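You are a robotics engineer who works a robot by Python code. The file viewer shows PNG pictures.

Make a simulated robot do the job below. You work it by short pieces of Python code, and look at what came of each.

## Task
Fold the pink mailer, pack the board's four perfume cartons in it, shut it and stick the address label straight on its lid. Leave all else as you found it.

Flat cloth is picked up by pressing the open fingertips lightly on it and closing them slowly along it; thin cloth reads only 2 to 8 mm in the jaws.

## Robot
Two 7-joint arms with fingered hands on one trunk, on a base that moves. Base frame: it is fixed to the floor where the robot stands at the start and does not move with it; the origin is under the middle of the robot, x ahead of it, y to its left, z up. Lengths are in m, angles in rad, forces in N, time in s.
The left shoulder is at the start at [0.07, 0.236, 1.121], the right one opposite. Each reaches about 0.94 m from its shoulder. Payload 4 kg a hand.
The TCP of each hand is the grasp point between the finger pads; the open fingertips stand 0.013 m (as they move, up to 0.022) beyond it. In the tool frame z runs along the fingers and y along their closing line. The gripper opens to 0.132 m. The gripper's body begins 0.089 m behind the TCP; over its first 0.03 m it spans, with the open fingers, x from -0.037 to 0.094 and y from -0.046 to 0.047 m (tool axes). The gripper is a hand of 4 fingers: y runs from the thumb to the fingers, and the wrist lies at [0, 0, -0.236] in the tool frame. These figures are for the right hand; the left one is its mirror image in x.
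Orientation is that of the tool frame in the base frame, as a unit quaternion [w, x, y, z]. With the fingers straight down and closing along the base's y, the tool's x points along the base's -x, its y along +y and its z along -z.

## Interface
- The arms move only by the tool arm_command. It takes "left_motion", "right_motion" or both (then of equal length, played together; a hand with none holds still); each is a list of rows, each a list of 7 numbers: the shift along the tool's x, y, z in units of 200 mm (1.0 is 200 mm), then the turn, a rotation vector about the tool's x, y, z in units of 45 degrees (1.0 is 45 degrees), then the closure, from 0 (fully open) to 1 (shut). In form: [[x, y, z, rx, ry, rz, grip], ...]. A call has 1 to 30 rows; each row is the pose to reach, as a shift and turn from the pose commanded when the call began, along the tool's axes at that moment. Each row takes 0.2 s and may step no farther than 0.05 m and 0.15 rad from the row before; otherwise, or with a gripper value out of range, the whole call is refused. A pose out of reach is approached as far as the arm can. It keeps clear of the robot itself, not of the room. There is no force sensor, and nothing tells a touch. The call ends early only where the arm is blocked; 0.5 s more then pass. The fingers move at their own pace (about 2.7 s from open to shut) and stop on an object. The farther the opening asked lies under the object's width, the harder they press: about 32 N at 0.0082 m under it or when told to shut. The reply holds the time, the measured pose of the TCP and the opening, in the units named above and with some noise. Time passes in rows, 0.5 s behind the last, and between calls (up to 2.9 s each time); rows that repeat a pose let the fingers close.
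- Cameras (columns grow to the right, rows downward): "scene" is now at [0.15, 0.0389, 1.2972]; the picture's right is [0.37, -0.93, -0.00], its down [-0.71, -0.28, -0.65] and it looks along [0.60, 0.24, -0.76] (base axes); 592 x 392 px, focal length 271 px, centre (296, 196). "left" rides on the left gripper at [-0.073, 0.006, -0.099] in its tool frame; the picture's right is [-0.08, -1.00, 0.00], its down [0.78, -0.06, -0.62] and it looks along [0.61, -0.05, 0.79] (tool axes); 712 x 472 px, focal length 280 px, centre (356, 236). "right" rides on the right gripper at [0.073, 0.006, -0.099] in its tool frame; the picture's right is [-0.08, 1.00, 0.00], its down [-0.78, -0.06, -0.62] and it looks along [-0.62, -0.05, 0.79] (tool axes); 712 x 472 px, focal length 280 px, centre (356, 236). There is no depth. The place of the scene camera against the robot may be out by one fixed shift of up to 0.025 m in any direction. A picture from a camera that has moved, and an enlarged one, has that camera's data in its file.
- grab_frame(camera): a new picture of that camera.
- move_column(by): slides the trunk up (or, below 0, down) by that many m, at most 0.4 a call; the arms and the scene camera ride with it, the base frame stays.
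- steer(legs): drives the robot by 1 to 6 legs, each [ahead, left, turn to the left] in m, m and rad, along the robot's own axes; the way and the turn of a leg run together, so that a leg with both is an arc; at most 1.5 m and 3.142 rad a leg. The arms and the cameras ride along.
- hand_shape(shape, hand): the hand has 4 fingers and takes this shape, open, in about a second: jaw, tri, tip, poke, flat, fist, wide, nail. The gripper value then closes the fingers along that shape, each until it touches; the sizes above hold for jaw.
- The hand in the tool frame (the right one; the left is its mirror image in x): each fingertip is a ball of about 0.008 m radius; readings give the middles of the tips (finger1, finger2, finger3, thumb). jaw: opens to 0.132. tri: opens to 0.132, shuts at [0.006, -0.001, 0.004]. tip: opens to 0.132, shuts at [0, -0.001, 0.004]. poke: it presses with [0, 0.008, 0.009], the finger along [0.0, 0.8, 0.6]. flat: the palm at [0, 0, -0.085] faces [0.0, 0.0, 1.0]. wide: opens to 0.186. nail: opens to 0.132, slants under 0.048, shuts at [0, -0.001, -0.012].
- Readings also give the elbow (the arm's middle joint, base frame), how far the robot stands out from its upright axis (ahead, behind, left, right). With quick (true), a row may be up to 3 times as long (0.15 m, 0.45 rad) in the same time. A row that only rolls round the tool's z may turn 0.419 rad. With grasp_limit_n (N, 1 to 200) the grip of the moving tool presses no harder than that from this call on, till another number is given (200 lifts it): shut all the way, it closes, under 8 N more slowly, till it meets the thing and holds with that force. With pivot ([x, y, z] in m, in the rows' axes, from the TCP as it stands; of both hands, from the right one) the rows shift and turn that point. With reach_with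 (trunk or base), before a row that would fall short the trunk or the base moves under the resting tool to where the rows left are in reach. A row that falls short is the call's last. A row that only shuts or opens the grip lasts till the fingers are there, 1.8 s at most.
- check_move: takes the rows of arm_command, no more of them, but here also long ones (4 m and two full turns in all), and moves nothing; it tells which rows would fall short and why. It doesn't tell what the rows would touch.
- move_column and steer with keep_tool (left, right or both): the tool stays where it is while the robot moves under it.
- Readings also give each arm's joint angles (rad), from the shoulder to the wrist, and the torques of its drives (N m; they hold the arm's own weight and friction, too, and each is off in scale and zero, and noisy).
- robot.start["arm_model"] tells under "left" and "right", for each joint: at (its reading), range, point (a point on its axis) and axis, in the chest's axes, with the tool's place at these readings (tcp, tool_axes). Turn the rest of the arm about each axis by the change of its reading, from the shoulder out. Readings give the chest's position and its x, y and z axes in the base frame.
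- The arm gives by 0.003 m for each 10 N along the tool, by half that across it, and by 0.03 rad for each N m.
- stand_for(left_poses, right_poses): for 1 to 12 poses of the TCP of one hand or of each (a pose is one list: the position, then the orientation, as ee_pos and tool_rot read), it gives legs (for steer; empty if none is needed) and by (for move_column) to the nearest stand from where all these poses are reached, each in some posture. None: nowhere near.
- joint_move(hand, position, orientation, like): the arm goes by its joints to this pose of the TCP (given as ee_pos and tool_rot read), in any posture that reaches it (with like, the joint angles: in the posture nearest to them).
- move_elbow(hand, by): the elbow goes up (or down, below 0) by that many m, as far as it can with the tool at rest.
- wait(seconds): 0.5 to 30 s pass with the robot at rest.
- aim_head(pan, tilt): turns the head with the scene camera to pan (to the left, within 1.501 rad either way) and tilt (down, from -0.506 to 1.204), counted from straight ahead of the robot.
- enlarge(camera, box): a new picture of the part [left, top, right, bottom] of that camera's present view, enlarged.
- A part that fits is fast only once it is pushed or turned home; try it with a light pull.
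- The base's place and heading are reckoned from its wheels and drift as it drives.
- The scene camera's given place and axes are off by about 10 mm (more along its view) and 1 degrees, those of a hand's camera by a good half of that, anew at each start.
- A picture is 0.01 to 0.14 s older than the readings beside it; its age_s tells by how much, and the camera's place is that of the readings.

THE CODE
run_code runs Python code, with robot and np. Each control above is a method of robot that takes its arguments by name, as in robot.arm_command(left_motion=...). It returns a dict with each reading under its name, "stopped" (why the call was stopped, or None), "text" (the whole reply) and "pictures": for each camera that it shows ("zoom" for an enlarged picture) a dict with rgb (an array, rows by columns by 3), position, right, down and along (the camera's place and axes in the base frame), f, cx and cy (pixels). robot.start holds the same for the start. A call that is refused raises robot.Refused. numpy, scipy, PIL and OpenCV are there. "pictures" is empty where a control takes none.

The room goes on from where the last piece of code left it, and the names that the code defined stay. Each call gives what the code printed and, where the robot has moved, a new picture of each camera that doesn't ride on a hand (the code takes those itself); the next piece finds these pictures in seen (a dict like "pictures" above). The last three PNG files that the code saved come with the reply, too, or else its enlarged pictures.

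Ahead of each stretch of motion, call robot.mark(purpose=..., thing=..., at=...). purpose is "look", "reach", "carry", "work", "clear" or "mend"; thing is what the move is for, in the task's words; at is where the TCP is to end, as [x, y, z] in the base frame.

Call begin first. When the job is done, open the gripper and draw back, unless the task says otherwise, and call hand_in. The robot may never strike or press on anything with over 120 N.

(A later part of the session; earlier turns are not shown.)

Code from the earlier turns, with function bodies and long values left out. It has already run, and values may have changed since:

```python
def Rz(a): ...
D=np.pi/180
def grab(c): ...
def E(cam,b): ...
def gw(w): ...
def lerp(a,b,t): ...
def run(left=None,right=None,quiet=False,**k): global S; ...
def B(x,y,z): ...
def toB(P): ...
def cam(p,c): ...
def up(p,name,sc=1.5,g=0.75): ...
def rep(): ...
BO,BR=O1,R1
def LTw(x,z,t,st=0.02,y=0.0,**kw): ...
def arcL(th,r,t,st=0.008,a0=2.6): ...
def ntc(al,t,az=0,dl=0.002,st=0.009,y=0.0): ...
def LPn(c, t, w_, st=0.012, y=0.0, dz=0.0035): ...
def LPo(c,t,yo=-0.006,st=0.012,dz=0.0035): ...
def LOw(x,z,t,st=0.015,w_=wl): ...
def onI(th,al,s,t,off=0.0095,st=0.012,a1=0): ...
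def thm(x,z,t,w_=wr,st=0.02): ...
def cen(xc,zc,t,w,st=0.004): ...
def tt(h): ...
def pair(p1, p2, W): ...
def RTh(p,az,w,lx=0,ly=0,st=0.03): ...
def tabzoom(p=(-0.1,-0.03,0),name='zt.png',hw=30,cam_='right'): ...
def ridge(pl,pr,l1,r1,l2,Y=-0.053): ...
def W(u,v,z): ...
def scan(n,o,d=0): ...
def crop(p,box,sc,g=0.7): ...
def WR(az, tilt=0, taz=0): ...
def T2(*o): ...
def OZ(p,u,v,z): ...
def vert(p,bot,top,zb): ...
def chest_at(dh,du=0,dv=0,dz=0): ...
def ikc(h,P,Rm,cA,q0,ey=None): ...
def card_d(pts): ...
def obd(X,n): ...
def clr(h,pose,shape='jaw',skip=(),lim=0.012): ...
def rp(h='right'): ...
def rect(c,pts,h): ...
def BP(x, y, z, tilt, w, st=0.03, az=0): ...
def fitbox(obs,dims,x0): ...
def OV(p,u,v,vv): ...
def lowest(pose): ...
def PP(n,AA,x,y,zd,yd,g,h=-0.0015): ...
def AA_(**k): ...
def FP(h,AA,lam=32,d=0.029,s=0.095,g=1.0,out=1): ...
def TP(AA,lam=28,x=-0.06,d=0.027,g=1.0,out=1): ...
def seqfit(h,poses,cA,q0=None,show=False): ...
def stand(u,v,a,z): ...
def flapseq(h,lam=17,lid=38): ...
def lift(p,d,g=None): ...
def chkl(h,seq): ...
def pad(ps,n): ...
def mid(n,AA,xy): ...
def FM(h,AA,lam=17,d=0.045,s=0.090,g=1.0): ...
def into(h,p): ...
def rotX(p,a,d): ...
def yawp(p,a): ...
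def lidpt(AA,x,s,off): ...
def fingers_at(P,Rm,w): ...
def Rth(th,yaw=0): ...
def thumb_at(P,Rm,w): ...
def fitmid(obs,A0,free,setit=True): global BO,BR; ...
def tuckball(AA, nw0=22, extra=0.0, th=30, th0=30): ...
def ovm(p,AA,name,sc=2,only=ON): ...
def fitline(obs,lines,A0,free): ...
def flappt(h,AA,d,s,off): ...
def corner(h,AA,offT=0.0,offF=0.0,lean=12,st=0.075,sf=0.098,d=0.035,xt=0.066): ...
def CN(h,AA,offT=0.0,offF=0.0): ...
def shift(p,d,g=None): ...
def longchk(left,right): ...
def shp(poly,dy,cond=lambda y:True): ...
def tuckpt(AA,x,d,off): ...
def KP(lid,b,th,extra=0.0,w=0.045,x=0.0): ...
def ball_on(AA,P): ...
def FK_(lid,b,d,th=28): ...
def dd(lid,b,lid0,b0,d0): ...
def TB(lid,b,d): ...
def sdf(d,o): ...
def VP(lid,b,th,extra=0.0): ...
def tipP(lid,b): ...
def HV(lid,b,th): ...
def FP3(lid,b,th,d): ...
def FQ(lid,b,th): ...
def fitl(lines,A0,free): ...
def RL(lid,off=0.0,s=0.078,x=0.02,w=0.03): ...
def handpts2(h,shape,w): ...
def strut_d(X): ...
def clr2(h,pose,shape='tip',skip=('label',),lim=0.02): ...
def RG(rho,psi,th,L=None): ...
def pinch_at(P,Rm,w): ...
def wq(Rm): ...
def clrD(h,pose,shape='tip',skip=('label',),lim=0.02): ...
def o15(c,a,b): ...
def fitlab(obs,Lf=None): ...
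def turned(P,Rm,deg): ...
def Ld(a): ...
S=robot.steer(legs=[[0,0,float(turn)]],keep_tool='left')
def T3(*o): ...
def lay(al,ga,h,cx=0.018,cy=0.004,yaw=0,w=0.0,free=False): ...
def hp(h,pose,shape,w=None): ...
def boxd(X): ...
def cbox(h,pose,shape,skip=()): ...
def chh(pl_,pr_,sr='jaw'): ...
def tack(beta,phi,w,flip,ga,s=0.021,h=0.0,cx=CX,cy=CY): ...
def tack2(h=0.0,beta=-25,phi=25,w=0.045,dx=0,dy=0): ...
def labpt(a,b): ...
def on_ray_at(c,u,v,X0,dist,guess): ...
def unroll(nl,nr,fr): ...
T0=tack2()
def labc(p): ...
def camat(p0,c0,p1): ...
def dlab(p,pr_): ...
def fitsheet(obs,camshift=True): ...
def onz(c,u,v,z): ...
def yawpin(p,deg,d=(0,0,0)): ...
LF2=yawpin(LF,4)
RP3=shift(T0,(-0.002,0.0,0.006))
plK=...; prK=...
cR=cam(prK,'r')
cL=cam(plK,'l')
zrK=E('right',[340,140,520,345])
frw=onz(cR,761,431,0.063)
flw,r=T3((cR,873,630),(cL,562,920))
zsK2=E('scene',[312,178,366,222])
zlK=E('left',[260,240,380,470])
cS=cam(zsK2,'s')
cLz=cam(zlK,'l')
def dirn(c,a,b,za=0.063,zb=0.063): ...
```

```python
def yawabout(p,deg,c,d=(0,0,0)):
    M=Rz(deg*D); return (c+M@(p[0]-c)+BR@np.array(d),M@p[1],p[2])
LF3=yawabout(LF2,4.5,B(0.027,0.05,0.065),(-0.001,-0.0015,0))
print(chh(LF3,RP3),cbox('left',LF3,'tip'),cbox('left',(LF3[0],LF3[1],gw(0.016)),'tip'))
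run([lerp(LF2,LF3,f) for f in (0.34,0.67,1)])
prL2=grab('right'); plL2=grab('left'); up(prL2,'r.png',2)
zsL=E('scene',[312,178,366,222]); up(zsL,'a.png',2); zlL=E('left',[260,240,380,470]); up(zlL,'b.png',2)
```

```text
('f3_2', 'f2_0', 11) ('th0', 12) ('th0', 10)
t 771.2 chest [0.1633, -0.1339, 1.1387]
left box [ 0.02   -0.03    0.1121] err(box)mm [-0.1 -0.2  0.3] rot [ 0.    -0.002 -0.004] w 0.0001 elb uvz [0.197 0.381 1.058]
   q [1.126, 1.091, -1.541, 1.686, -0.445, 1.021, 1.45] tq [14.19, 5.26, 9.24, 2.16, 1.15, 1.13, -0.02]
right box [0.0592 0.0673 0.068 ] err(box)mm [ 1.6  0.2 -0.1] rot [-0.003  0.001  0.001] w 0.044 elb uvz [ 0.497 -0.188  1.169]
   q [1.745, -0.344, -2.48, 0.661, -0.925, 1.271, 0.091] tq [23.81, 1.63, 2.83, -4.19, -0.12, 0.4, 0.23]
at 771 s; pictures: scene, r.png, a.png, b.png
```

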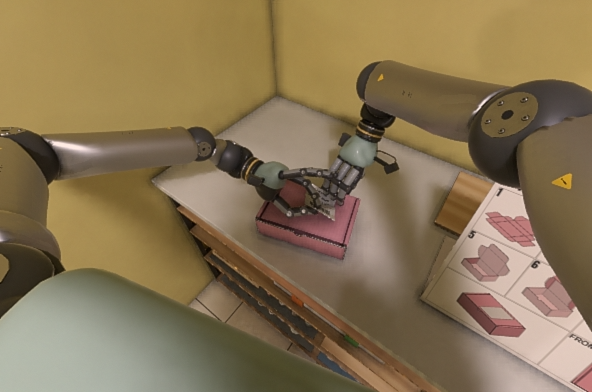

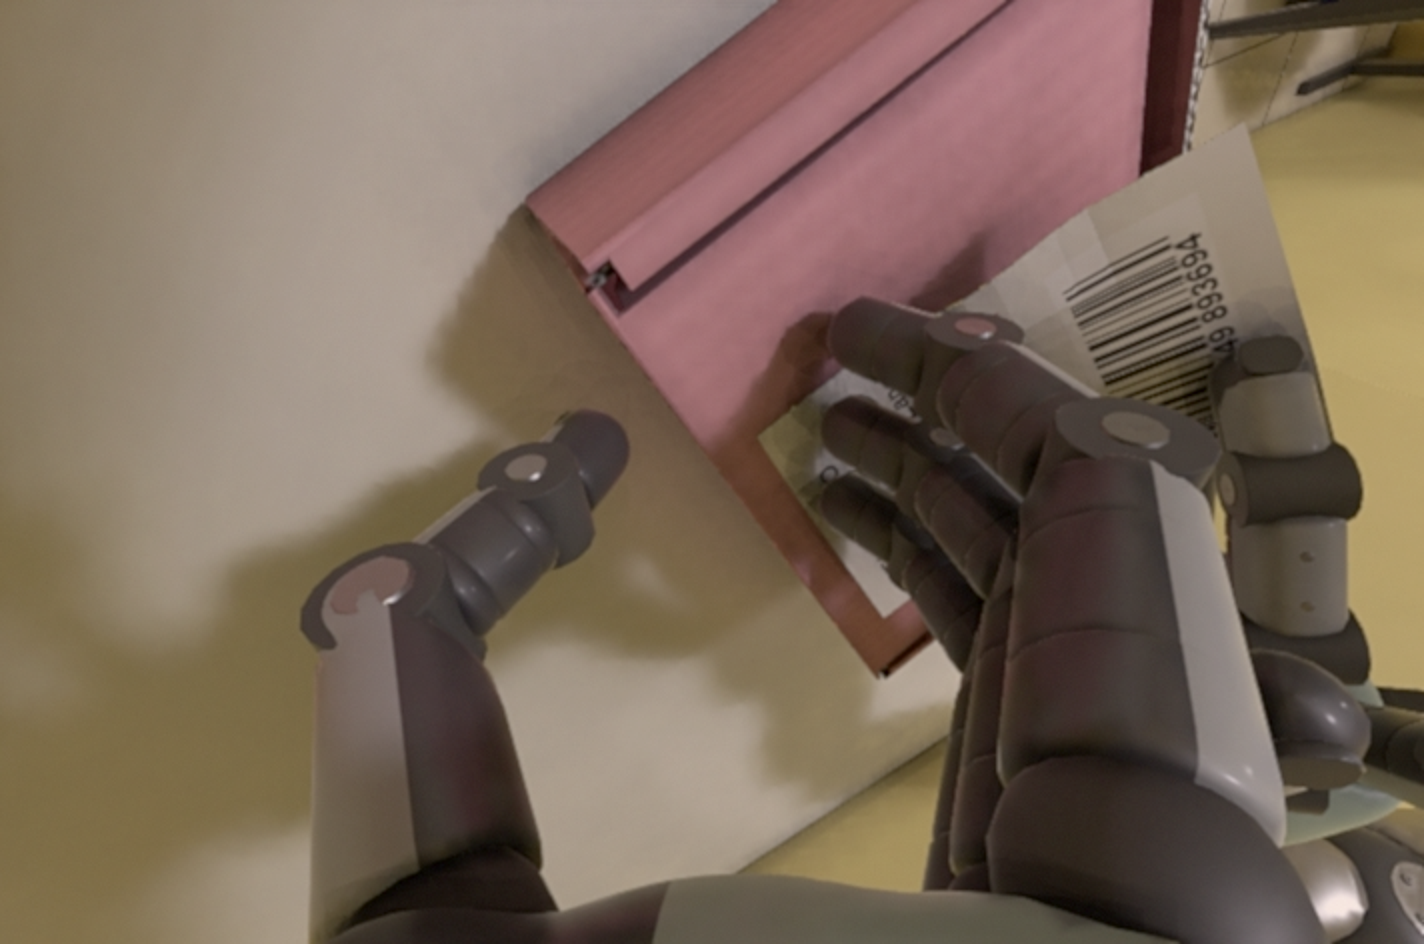

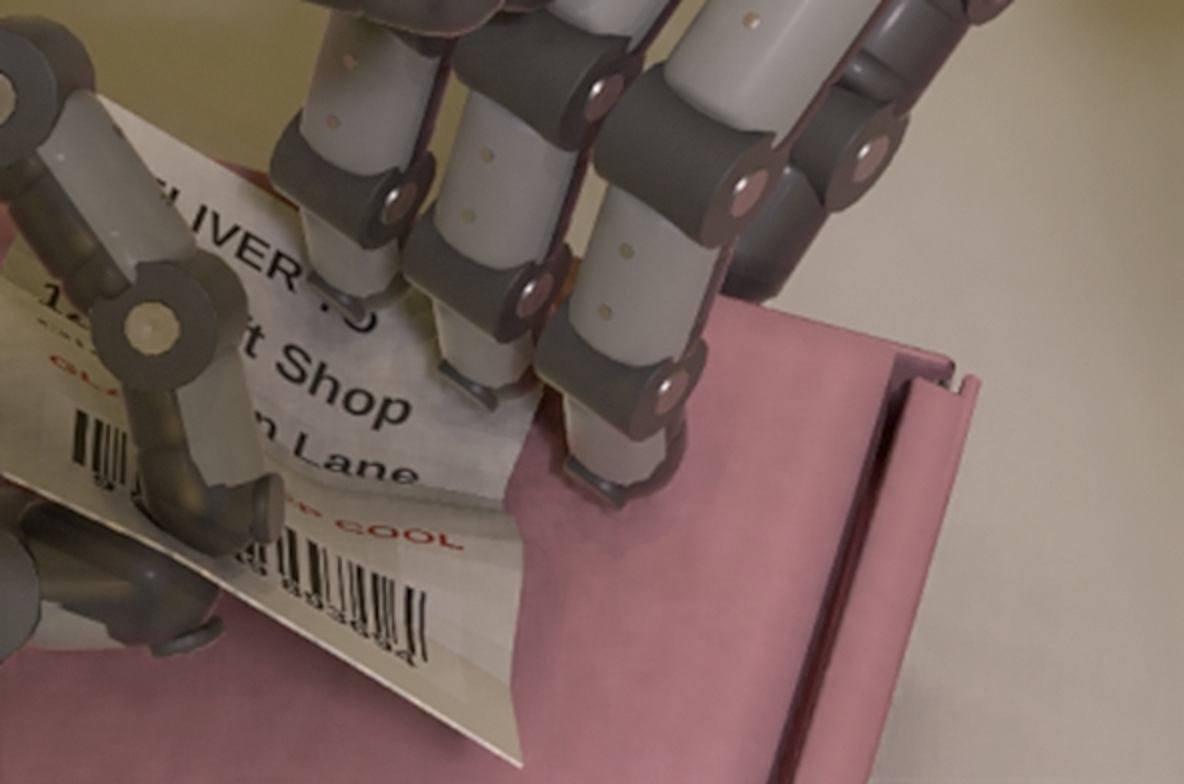

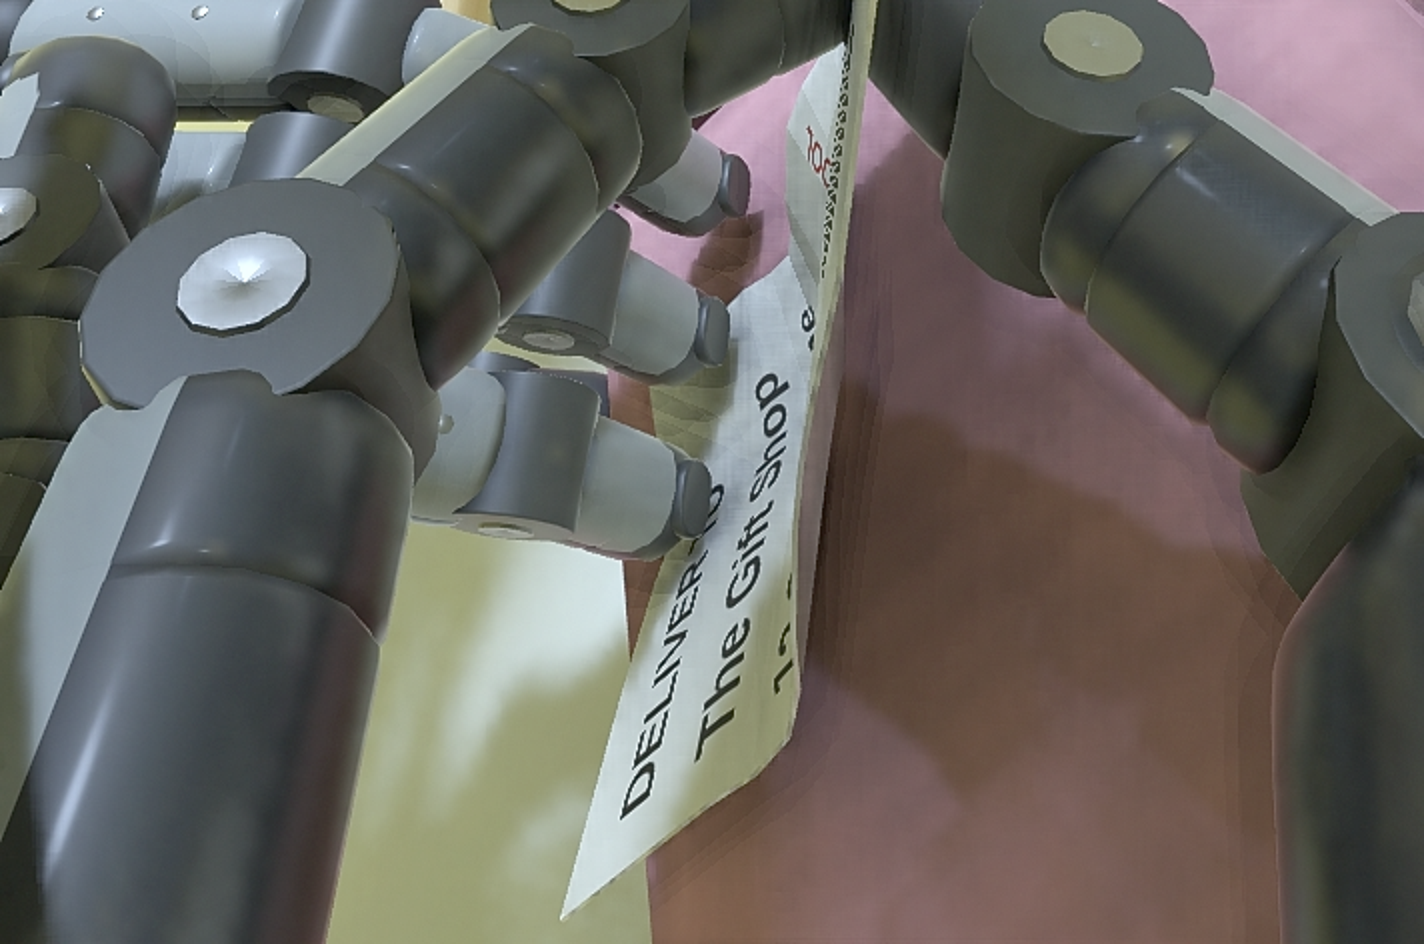

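```python
cR=cam(prL2,'r'); cL=cam(plL2,'l'); cS=cam(zsL,'s'); cLz=cam(zlL,'l')
for zb in (0.063,0.066): print('scene right edge',dirn(cS,(541,393),(505,482),0.063,zb))
for zb in (0.063,0.0645): print('right cam right edge',dirn(cR,(758,436),(846,368),0.063,zb))
print('left cam far edge',dirn(cLz,(649,388),(654,436)),'hinge',dirn(cLz,(608,375),(651,940),0.0615,0.0615))
fl_,r=T3((cR,884,618),(cLz,562,918)); print('fl',toB(fl_).round(4),r)
print('right cam far edge',[dirn(cR,(758,436),(800,499),0.063,zb) for zb in (0.063,0.066)])
```

```text
scene right edge (array([0.0625, 0.0479, 0.063 ]), array([0.062 , 0.0313, 0.063 ]), np.float64(-91.6))
scene right edge (array([0.0625, 0.0479, 0.063 ]), array([0.0624, 0.0289, 0.066 ]), np.float64(-90.3))
right cam right edge (array([0.0537, 0.0598, 0.063 ]), array([0.0537, 0.0336, 0.063 ]), np.float64(-90.1))
right cam right edge (array([0.0537, 0.0598, 0.063 ]), array([0.0551, 0.0342, 0.0645]), np.float64(-87.0))
left cam far edge (array([0.055 , 0.0604, 0.063 ]), array([0.0462, 0.0606, 0.063 ]), np.float64(179.1)) hinge (array([0.0663, 0.0725, 0.0615]), array([-0.0145,  0.0734,  0.0615]), np.float64(179.4))
fl [-0.0168  0.0599  0.0832] [0.0004, 0.0004]
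right cam far edge [(array([0.0537, 0.0598, 0.063 ]), array([0.026 , 0.0592, 0.063 ]), np.float64(-178.7)), (array([0.0537, 0.0598, 0.063 ]), array([0.0296, 0.0597, 0.066 ]), np.float64(-179.7))]
at 771 s; pictures: none, as the robot has not moved
```

```python
RT=shift(T0,(-0.002,0.0,-0.003))
robot.mark(purpose='work',thing='address label (press it onto the lid)',at=RT[0].tolist())
run(right=[lerp(RP3,RT,f) for f in (0.34,0.67,1)]); rep()
prM=grab('right'); up(prM,'r.png',2); zsM=E('scene',[290,170,370,235]); up(zsM,'a.png',2)
```

```text
t 772.3 chest [0.1636, -0.1329, 1.1392]
left box [ 0.0197 -0.0292  0.1113] err(box)mm [-0.4  0.6 -0.5] rot [-0.001 -0.001 -0.002] w 0.0001 elb uvz [0.197 0.385 1.059]
   q [1.126, 1.089, -1.543, 1.682, -0.445, 1.023, 1.449] tq [14.62, 4.12, 9.88, 3.33, 1.07, 1.77, -0.07]
right box [0.0599 0.069  0.0625] err(box)mm [2.2 1.8 3.4] rot [-0.005  0.011  0.001] w 0.0456 elb uvz [ 0.499 -0.185  1.164]
   q [1.73, -0.344, -2.491, 0.646, -0.906, 1.281, 0.094] tq [19.97, 0.62, 1.66, -2.76, -0.07, -0.79, 0.41]
L [[0.041, -0.0012, 0.1837], [0.0252, -0.0284, 0.1134], [0.0431, 0.0338, 0.1553], [0.02, -0.0357, 0.1025]]
R [[0.0683, 0.0314, 0.0703], [0.0475, 0.0425, 0.071], [0.0249, 0.0488, 0.0726], [0.0711, 0.0935, 0.0459]]
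FR (array([2.1, 4.7, 3. ]), array([-1.1, -1.9, -2.7, -1.5,  0.3,  0.4,  0.1])) FL (array([-4.7, -3.7,  6. ]), array([-3. ,  0.4,  0.5,  0.1,  0.6,  0.2,  0.2]))
at 772 s; pictures: scene, r.png, a.png
```

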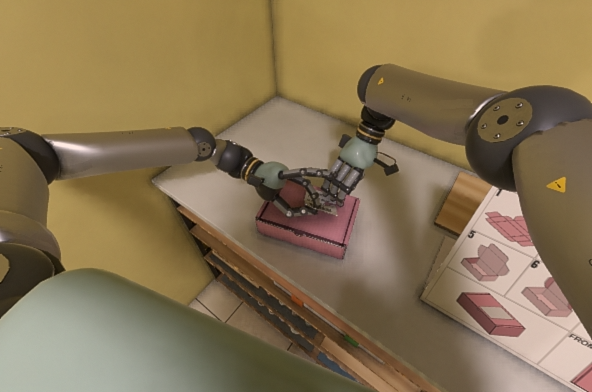

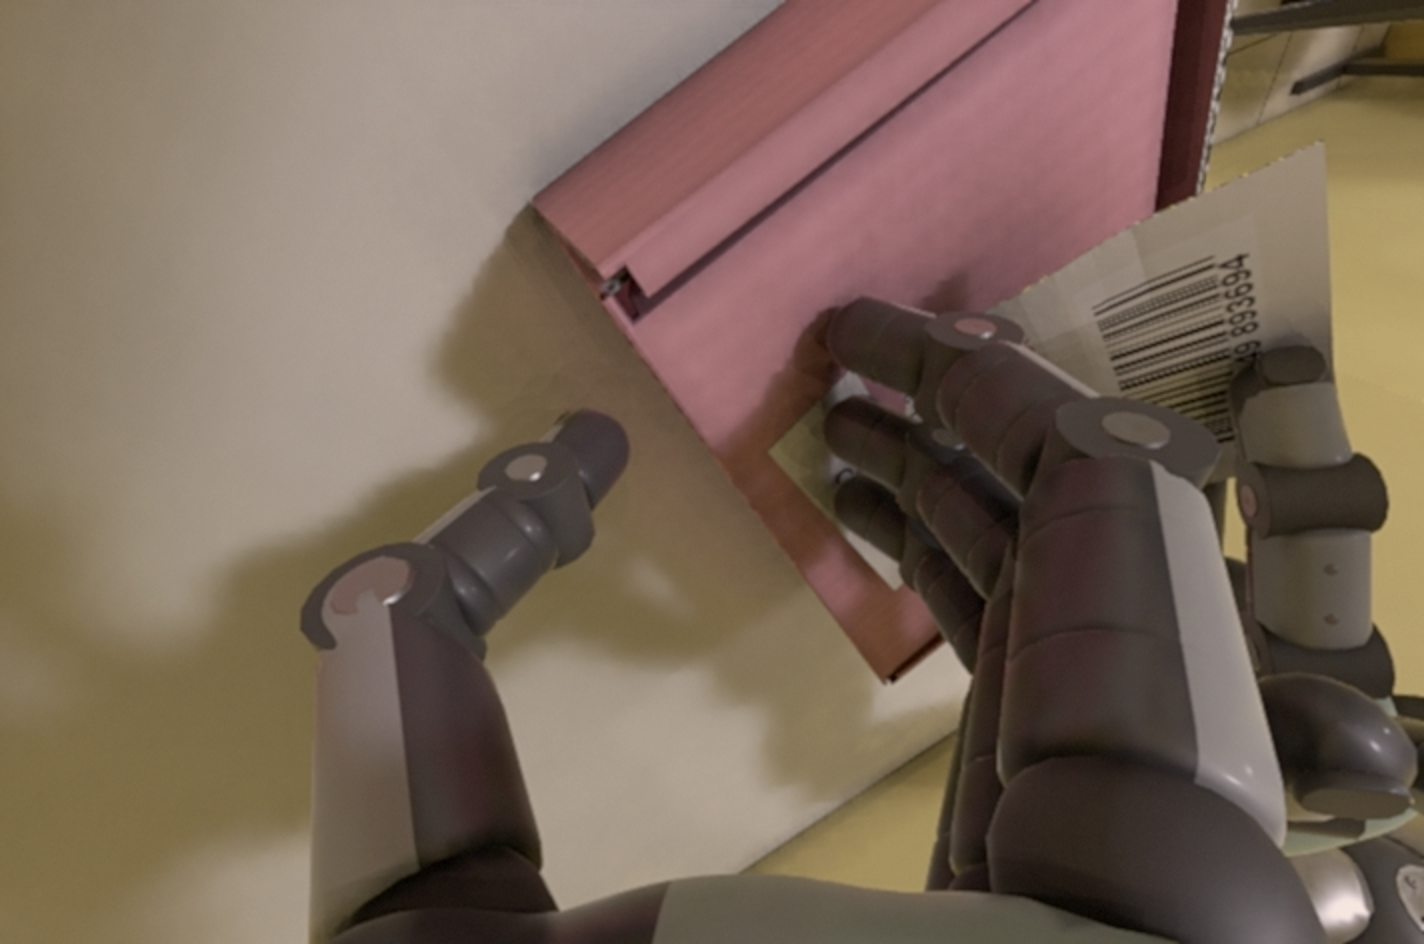

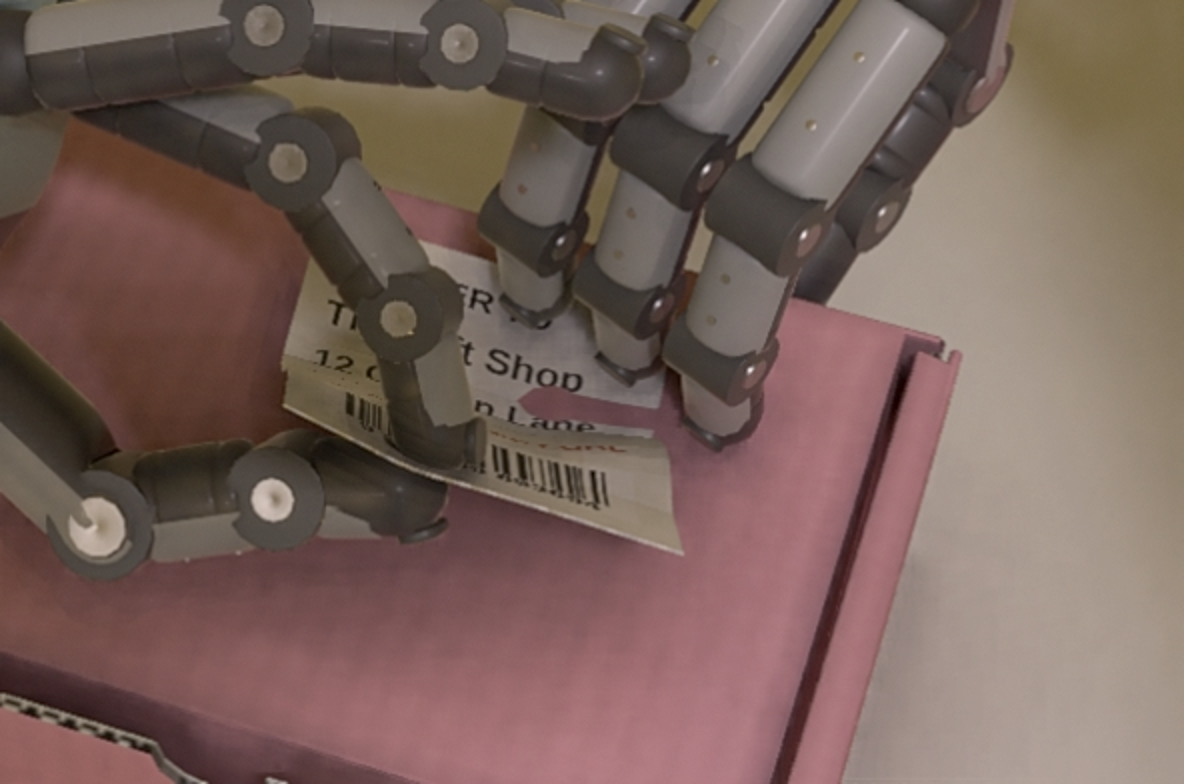

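```python
cR=cam(prM,'r'); cS=cam(zsM,'s')
zrM=E('right',[340,150,500,350]); up(zrM,'a.png',2); zlM=E('left',[260,240,380,470]); up(zlM,'b.png',2)
print('far edge',dirn(cR,(767,452),(893,589)),'hinge',dirn(cR,(633,330),(886,682),0.0615,0.0615))
print('right edge',dirn(cR,(767,452),(845,372)),'lid side',dirn(cR,(650,300),(1030,8),0.0615,0.0615))
print('scene far edge',dirn(cS,(424,240),(500,258)),'left edge',dirn(cS,(308,262),(282,355)),'right edge',dirn(cS,(664,372),(657,408)),'lid right',dirn(cS,(905,338),(778,780),0.0615,0.061))
```

```text
far edge (array([0.0537, 0.0628, 0.063 ]), array([-0.0372,  0.0507,  0.063 ]), np.float64(-172.4)) hinge (array([0.098 , 0.0716, 0.0615]), array([-0.1018,  0.0711,  0.0615]), np.float64(-179.9))
right edge (array([0.0537, 0.0628, 0.063 ]), array([0.0586, 0.0379, 0.063 ]), np.float64(-78.8)) lid side (array([0.1006, 0.066 , 0.0615]), array([ 0.1004, -0.0201,  0.0615]), np.float64(-90.2))
scene far edge (array([0.0067, 0.0627, 0.063 ]), array([0.023 , 0.0632, 0.063 ]), np.float64(2.1)) left edge (array([-0.0141,  0.0487,  0.063 ]), array([-0.0108,  0.0233,  0.063 ]), np.float64(-82.7)) right edge (array([0.063 , 0.0453, 0.063 ]), array([0.0642, 0.0358, 0.063 ]), np.float64(-83.2)) lid right (array([0.1065, 0.0717, 0.0615]), array([ 0.1078, -0.0392,  0.061 ]), np.float64(-89.3))
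at 772 s; pictures: a.png, b.png
```

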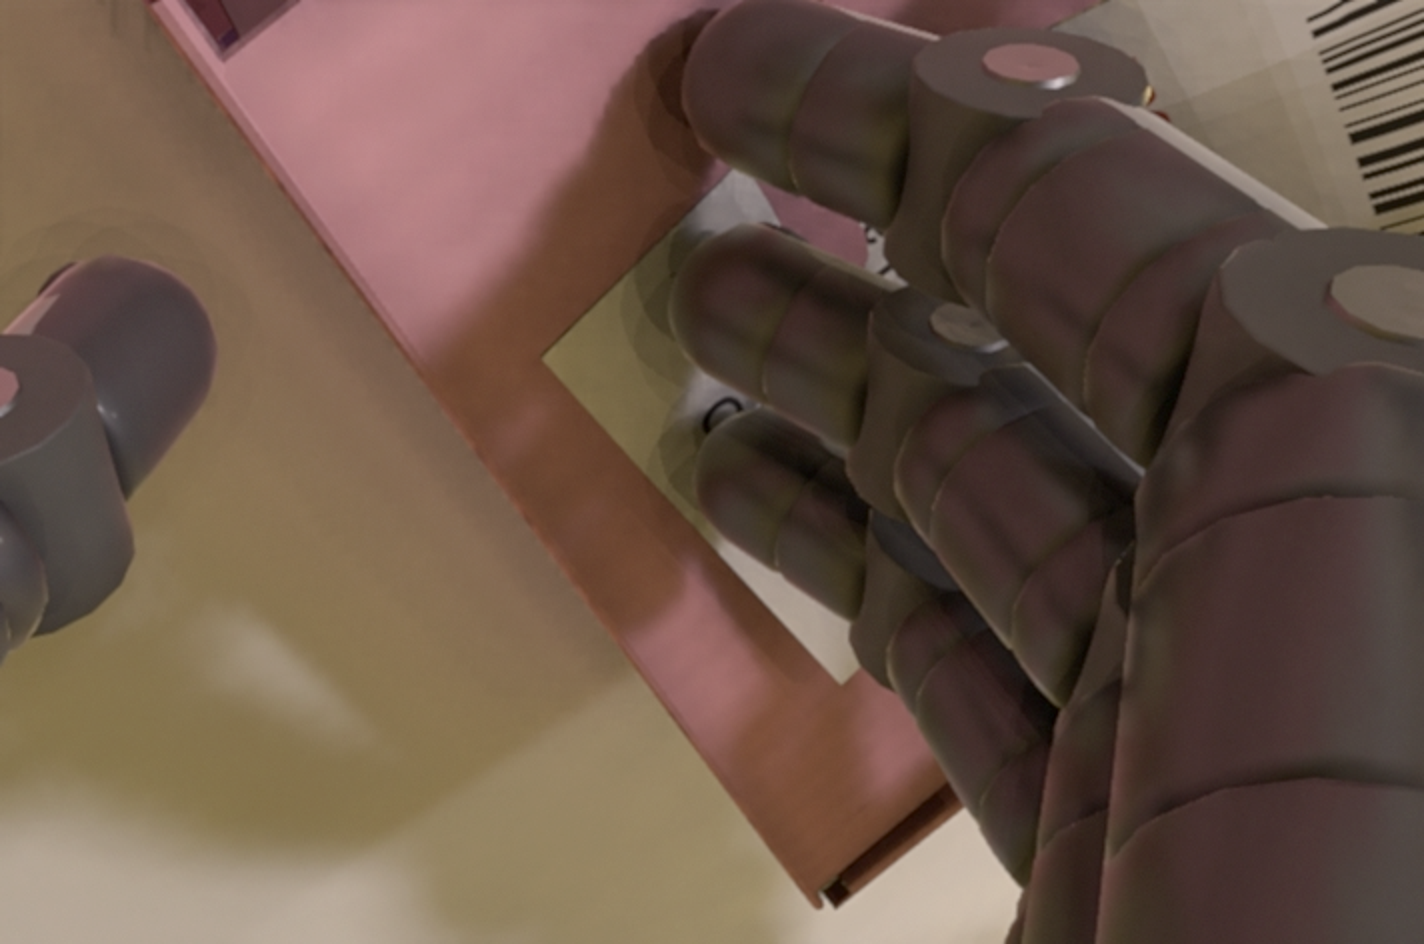

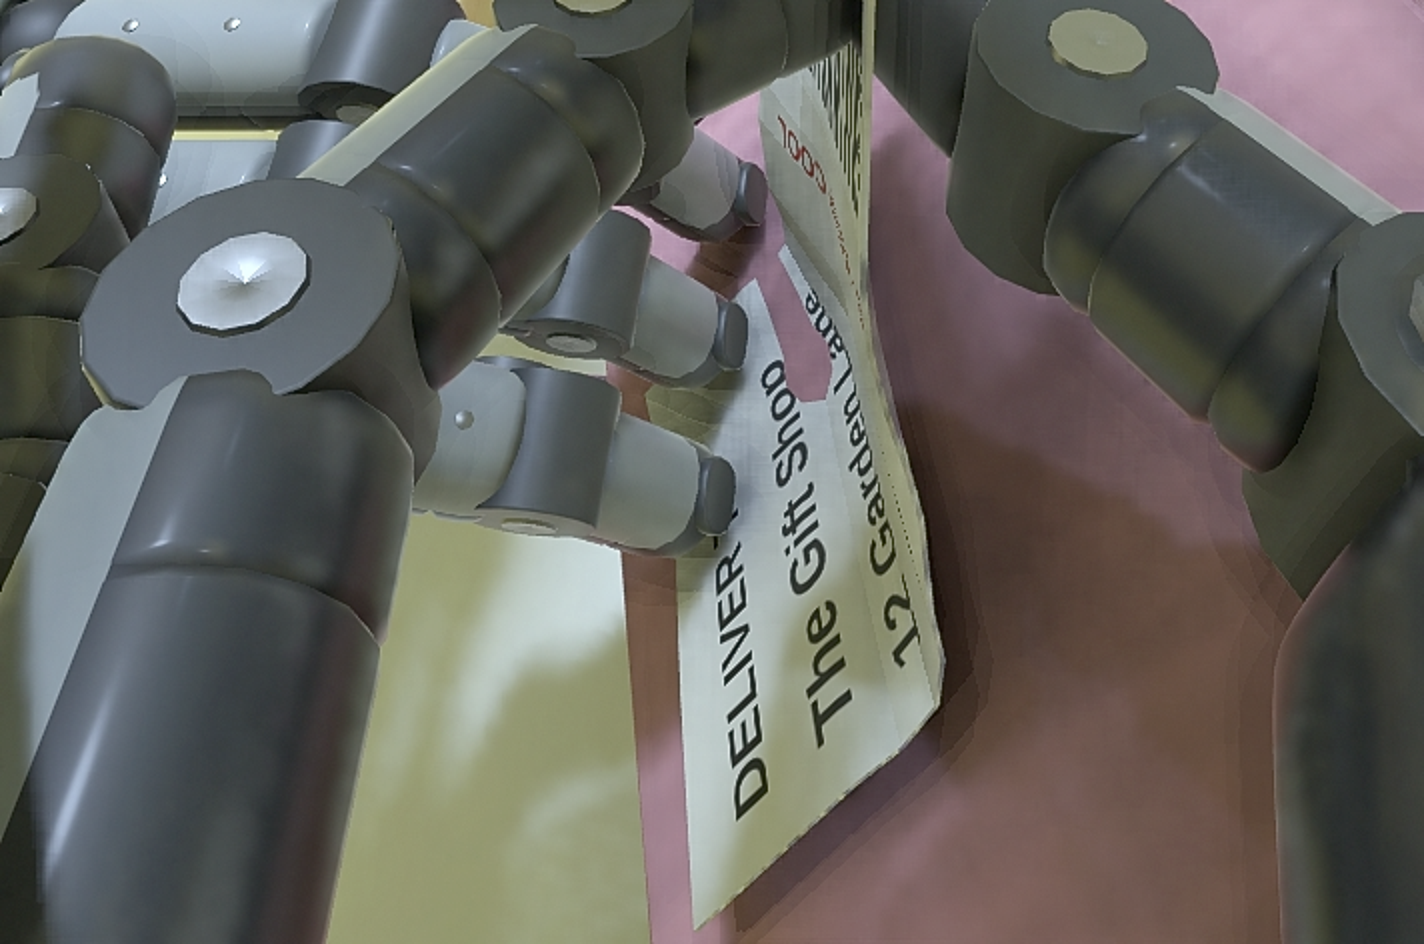

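```python
cLz=cam(zlM,'l'); fl_,r=T3((cR,893,589),(cLz,696,928)); print('fl',toB(fl_).round(4),r)
RE=shift(RT,(0,0,0.0055)); LF4=yawabout(LF3,-7,B(0.027,0.048,0.065))
print(chh(LF4,RE),cbox('left',LF4,'tip'))
robot.mark(purpose='mend',thing='address label (straighten it)',at=LF4[0].tolist())
run([LF3]*2+[lerp(LF3,LF4,f) for f in (0.25,0.5,0.75,1)],[lerp(RT,RE,0.6),RE]); rep()
prN=grab('right'); up(prN,'r.png',2); zsN=E('scene',[290,170,370,235]); up(zsN,'a.png',2); zlN=E('left',[260,240,380,470]); up(zlN,'b.png',2)
```

```text
fl [-0.0201  0.0533  0.0718] [0.0003, 0.0003]
('f3_2', 'f2_0', 15) ('th0', 12)
t 774.0 chest [0.1642, -0.1333, 1.1384]
left box [ 0.0099 -0.0278  0.1099] err(box)mm [-0.6  0.6 -1.9] rot [ 0.001 -0.004  0.003] w 0.0001 elb uvz [0.226 0.377 1.068]
   q [1.241, 1.016, -1.649, 1.567, -0.569, 1.162, 1.326] tq [16.36, 4.26, 9.57, 1.84, 0.79, 1.16, -0.01]
right box [0.0608 0.0689 0.0648] err(box)mm [3.1 1.8 0.2] rot [-0.004  0.005  0.001] w 0.0435 elb uvz [ 0.498 -0.19   1.169]
   q [1.74, -0.342, -2.48, 0.658, -0.918, 1.271, 0.094] tq [22.46, 1.74, 1.3, -3.12, -0.28, 0.07, 0.2]
L [[0.0342, -0.0026, 0.1824], [0.0155, -0.0276, 0.112], [0.0404, 0.032, 0.1541], [0.0096, -0.0343, 0.1011]]
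R [[0.0691, 0.0313, 0.0726], [0.0483, 0.0425, 0.0732], [0.0284, 0.0528, 0.0725], [0.072, 0.0935, 0.0483]]
FR (array([3. , 2.9, 8.6]), array([-1. , -1. , -3.6, -1.3,  0.4,  0.6, -0.2])) FL (array([-4.5, -0.6,  4.6]), array([-1.5,  0.2,  0.2, -0. ,  0.3,  0.1,  0.2]))
at 774 s; pictures: scene, r.png, a.png, b.png
```

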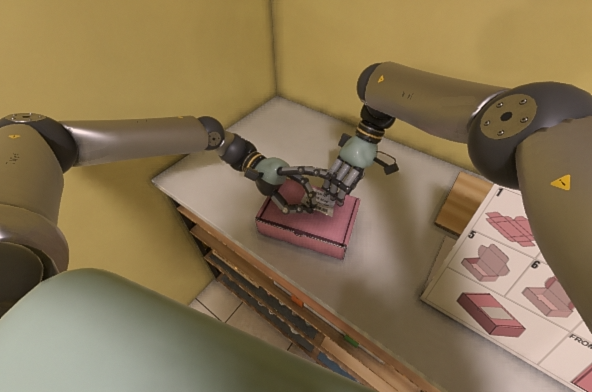

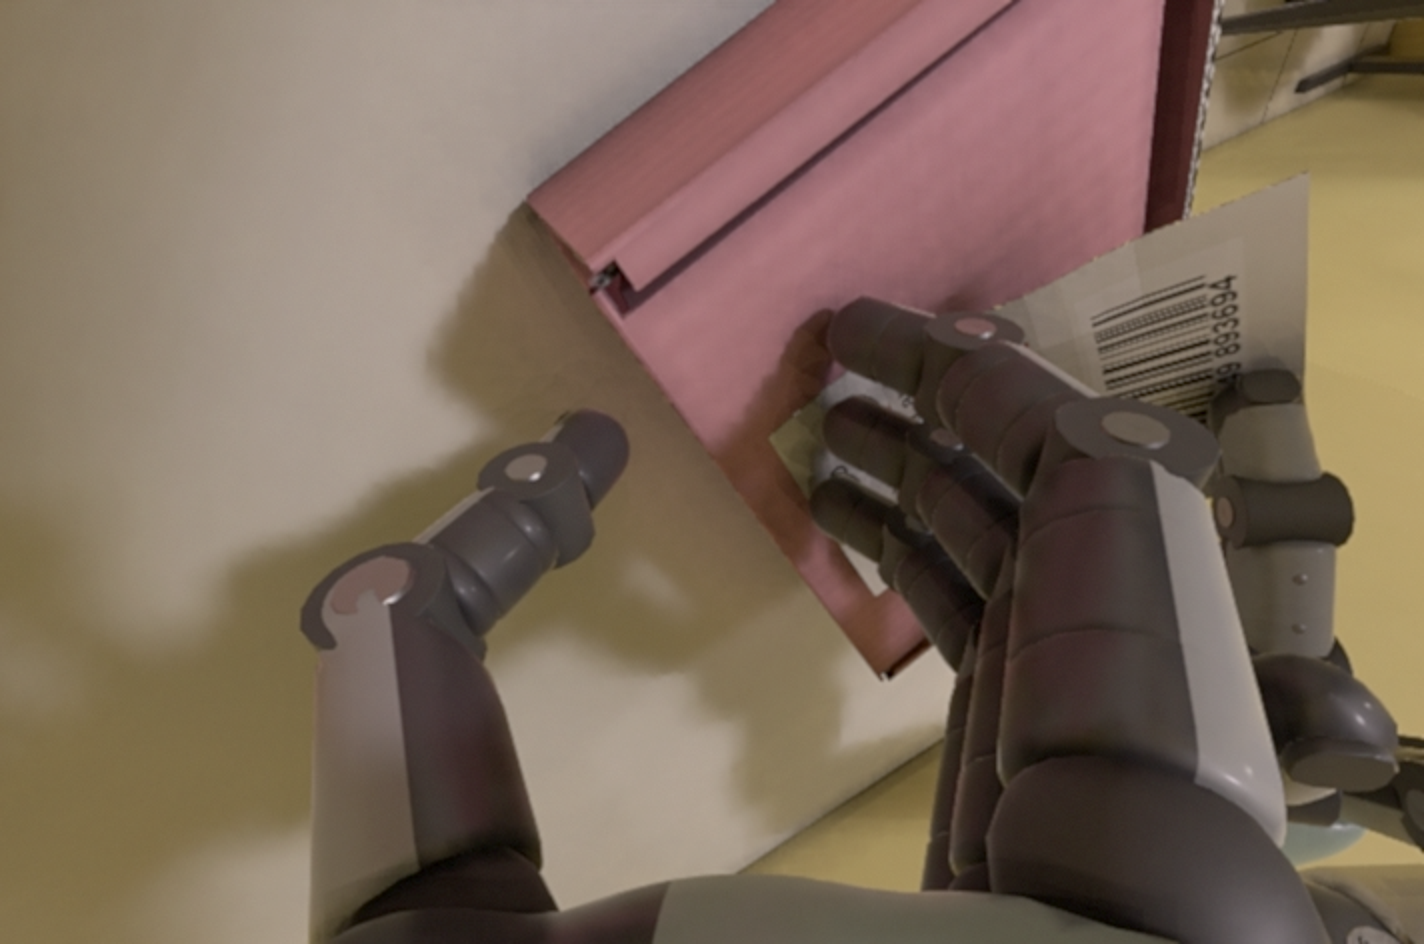

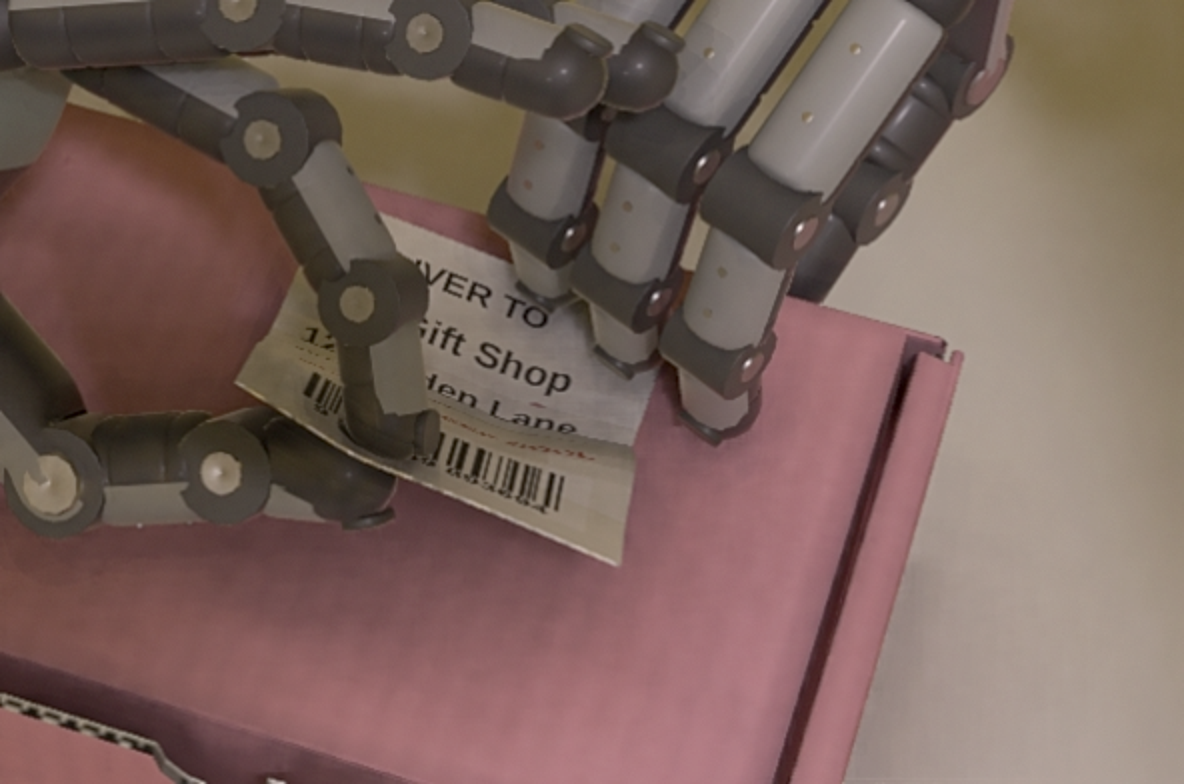

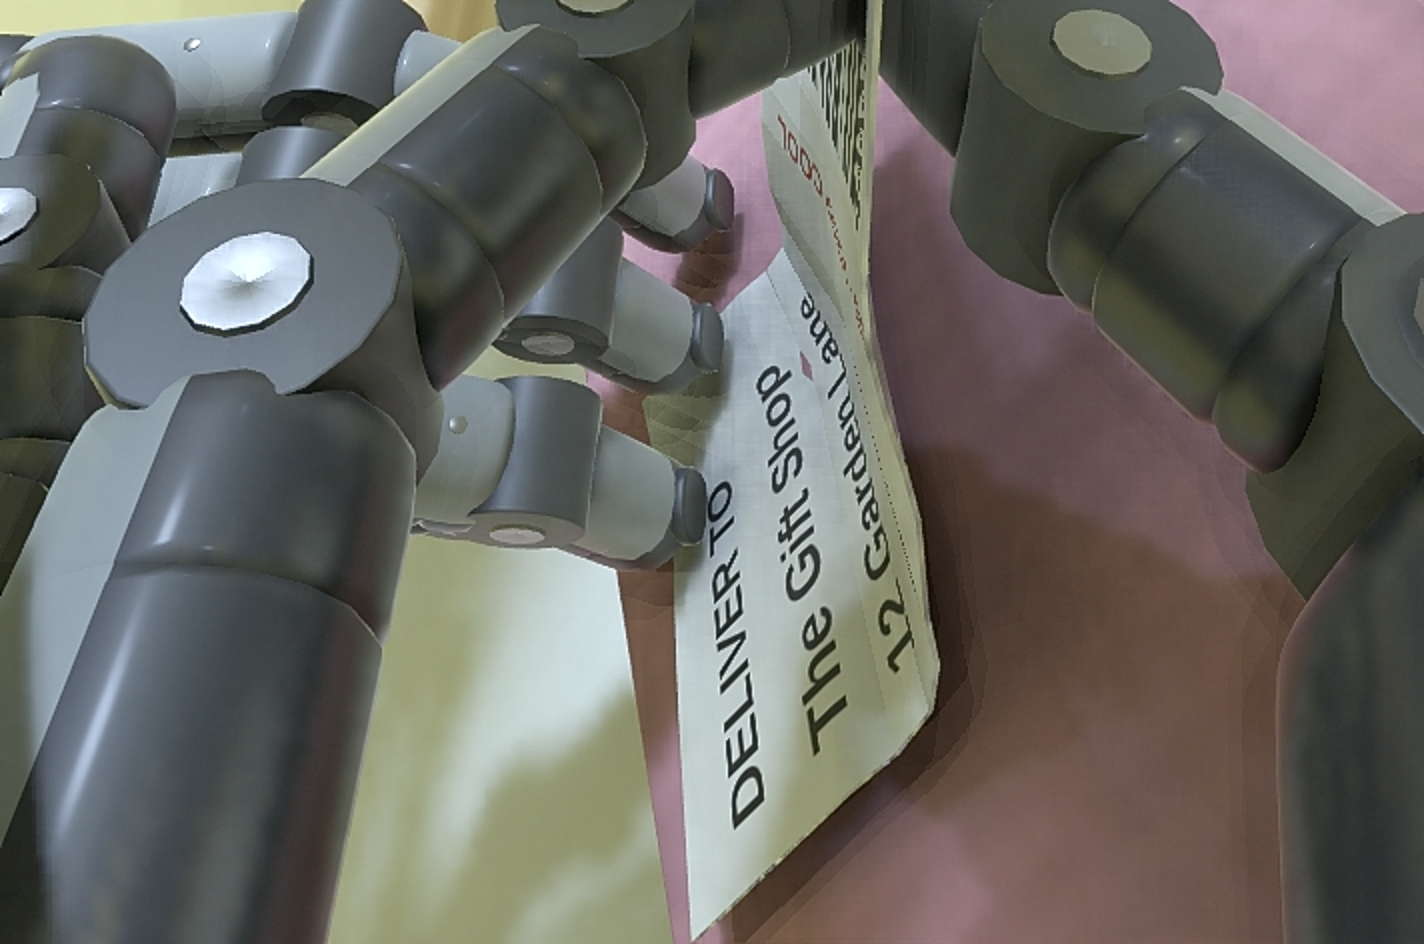

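```python
cR=cam(prN,'r'); cS=cam(zsN,'s'); cLz=cam(zlN,'l')
fl_,r=T3((cR,876,597),(cLz,692,942)); print('fl',toB(fl_).round(4),r)
print('right edge',dirn(cR,(769,437),(846,372)),'hinge',dirn(cR,(622,320),(882,679),0.0615,0.0615))
print('scene right edge',dirn(cS,(656,372),(632,446)),'left edge',dirn(cS,(303,268),(268,337),0.072,0.072))
print('left cam: far edge',dirn(cLz,(642,398),(650,445)),'right edge',dirn(cLz,(722,308),(768,270)),'hinge',dirn(cLz,(588,380),(672,940),0.0615,0.0615))
print(S['right_fingertips'],S['left_fingertips'])
```

```text
fl [-0.0216  0.0581  0.0721] [0.0, 0.0]
right edge (array([0.0527, 0.0594, 0.063 ]), array([0.0541, 0.0362, 0.063 ]), np.float64(-86.6)) hinge (array([0.097 , 0.0711, 0.0615]), array([-0.1017,  0.0711,  0.0615]), np.float64(-180.0))
scene right edge (array([0.0612, 0.0446, 0.063 ]), array([0.0618, 0.0248, 0.063 ]), np.float64(-88.4)) left edge (array([-0.0123,  0.0393,  0.072 ]), array([-0.0129,  0.0197,  0.072 ]), np.float64(-91.6))
left cam: far edge (array([0.054 , 0.0585, 0.063 ]), array([0.045 , 0.0589, 0.063 ]), np.float64(177.6)) right edge (array([0.0539, 0.037 , 0.063 ]), array([0.0516, 0.026 , 0.063 ]), np.float64(-101.7)) hinge (array([0.0703, 0.0723, 0.0615]), array([-0.0141,  0.0735,  0.0615]), np.float64(179.2))
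[[0.0234, 0.031, 0.0059], [-0.0002, 0.03, 0.0049], [-0.0226, 0.0288, 0.0052], [-0.0001, -0.0315, 0.0033]] [[-0.0228, 0.0771, 0.0042], [-0.0004, 0.0034, 0.0049], [0.0223, 0.0771, 0.0043], [0.0005, -0.0105, 0.0029]]
at 774 s; pictures: none, as the robot has not moved
```

```python
RT=shift(T0,(-0.004,-0.001,-0.0045)); LF5=shift(LF4,(0,0.0015,0))
robot.mark(purpose='work',thing='address label (press it onto the lid)',at=RT[0].tolist())
RE2=shift(RE,(-0.002,-0.001,-0.0005))
run([lerp(LF4,LF5,0.5),LF5],[RE2,lerp(RE2,RT,0.5),RT]); rep()
prO=grab('right'); up(prO,'r.png',2); zsO=E('scene',[290,170,370,235]); up(zsO,'a.png',2); zlO=E('left',[260,240,380,470]); up(zlO,'b.png',2)
```

```text
t 775.1 chest [0.1642, -0.1354, 1.1386]
left box [ 0.0101 -0.0269  0.111 ] err(box)mm [-0.5  0.  -0.8] rot [ 0.001 -0.004  0.003] w 0.0001 elb uvz [0.227 0.375 1.068]
   q [1.243, 1.011, -1.649, 1.56, -0.569, 1.166, 1.325] tq [15.81, 3.9, 9.56, 1.34, 0.83, 0.93, -0.02]
right box [0.058  0.069  0.0618] err(box)mm [2.4 2.9 4.2] rot [-0.003  0.012  0.001] w 0.0452 elb uvz [ 0.498 -0.189  1.166]
   q [1.728, -0.344, -2.487, 0.644, -0.904, 1.276, 0.099] tq [16.76, -0.51, 1.89, -1.77, 0.0, -0.34, 0.33]
L [[0.0343, -0.0017, 0.1835], [0.0156, -0.0267, 0.1131], [0.0405, 0.0329, 0.1552], [0.0097, -0.0333, 0.1022]]
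R [[0.0664, 0.0314, 0.0696], [0.0446, 0.0413, 0.0706], [0.0248, 0.0517, 0.0717], [0.0692, 0.0936, 0.0453]]
FR (array([ 0.7,  2.8, -0.5]), array([-1.7, -1.7, -2.9, -2.1,  0.3,  0.5,  0. ])) FL (array([-4.1,  0.2,  3.8]), array([-1.9, -0.1,  0.3, -0.3,  0.3,  0.2,  0.1]))
at 775 s; pictures: scene, r.png, a.png, b.png
```

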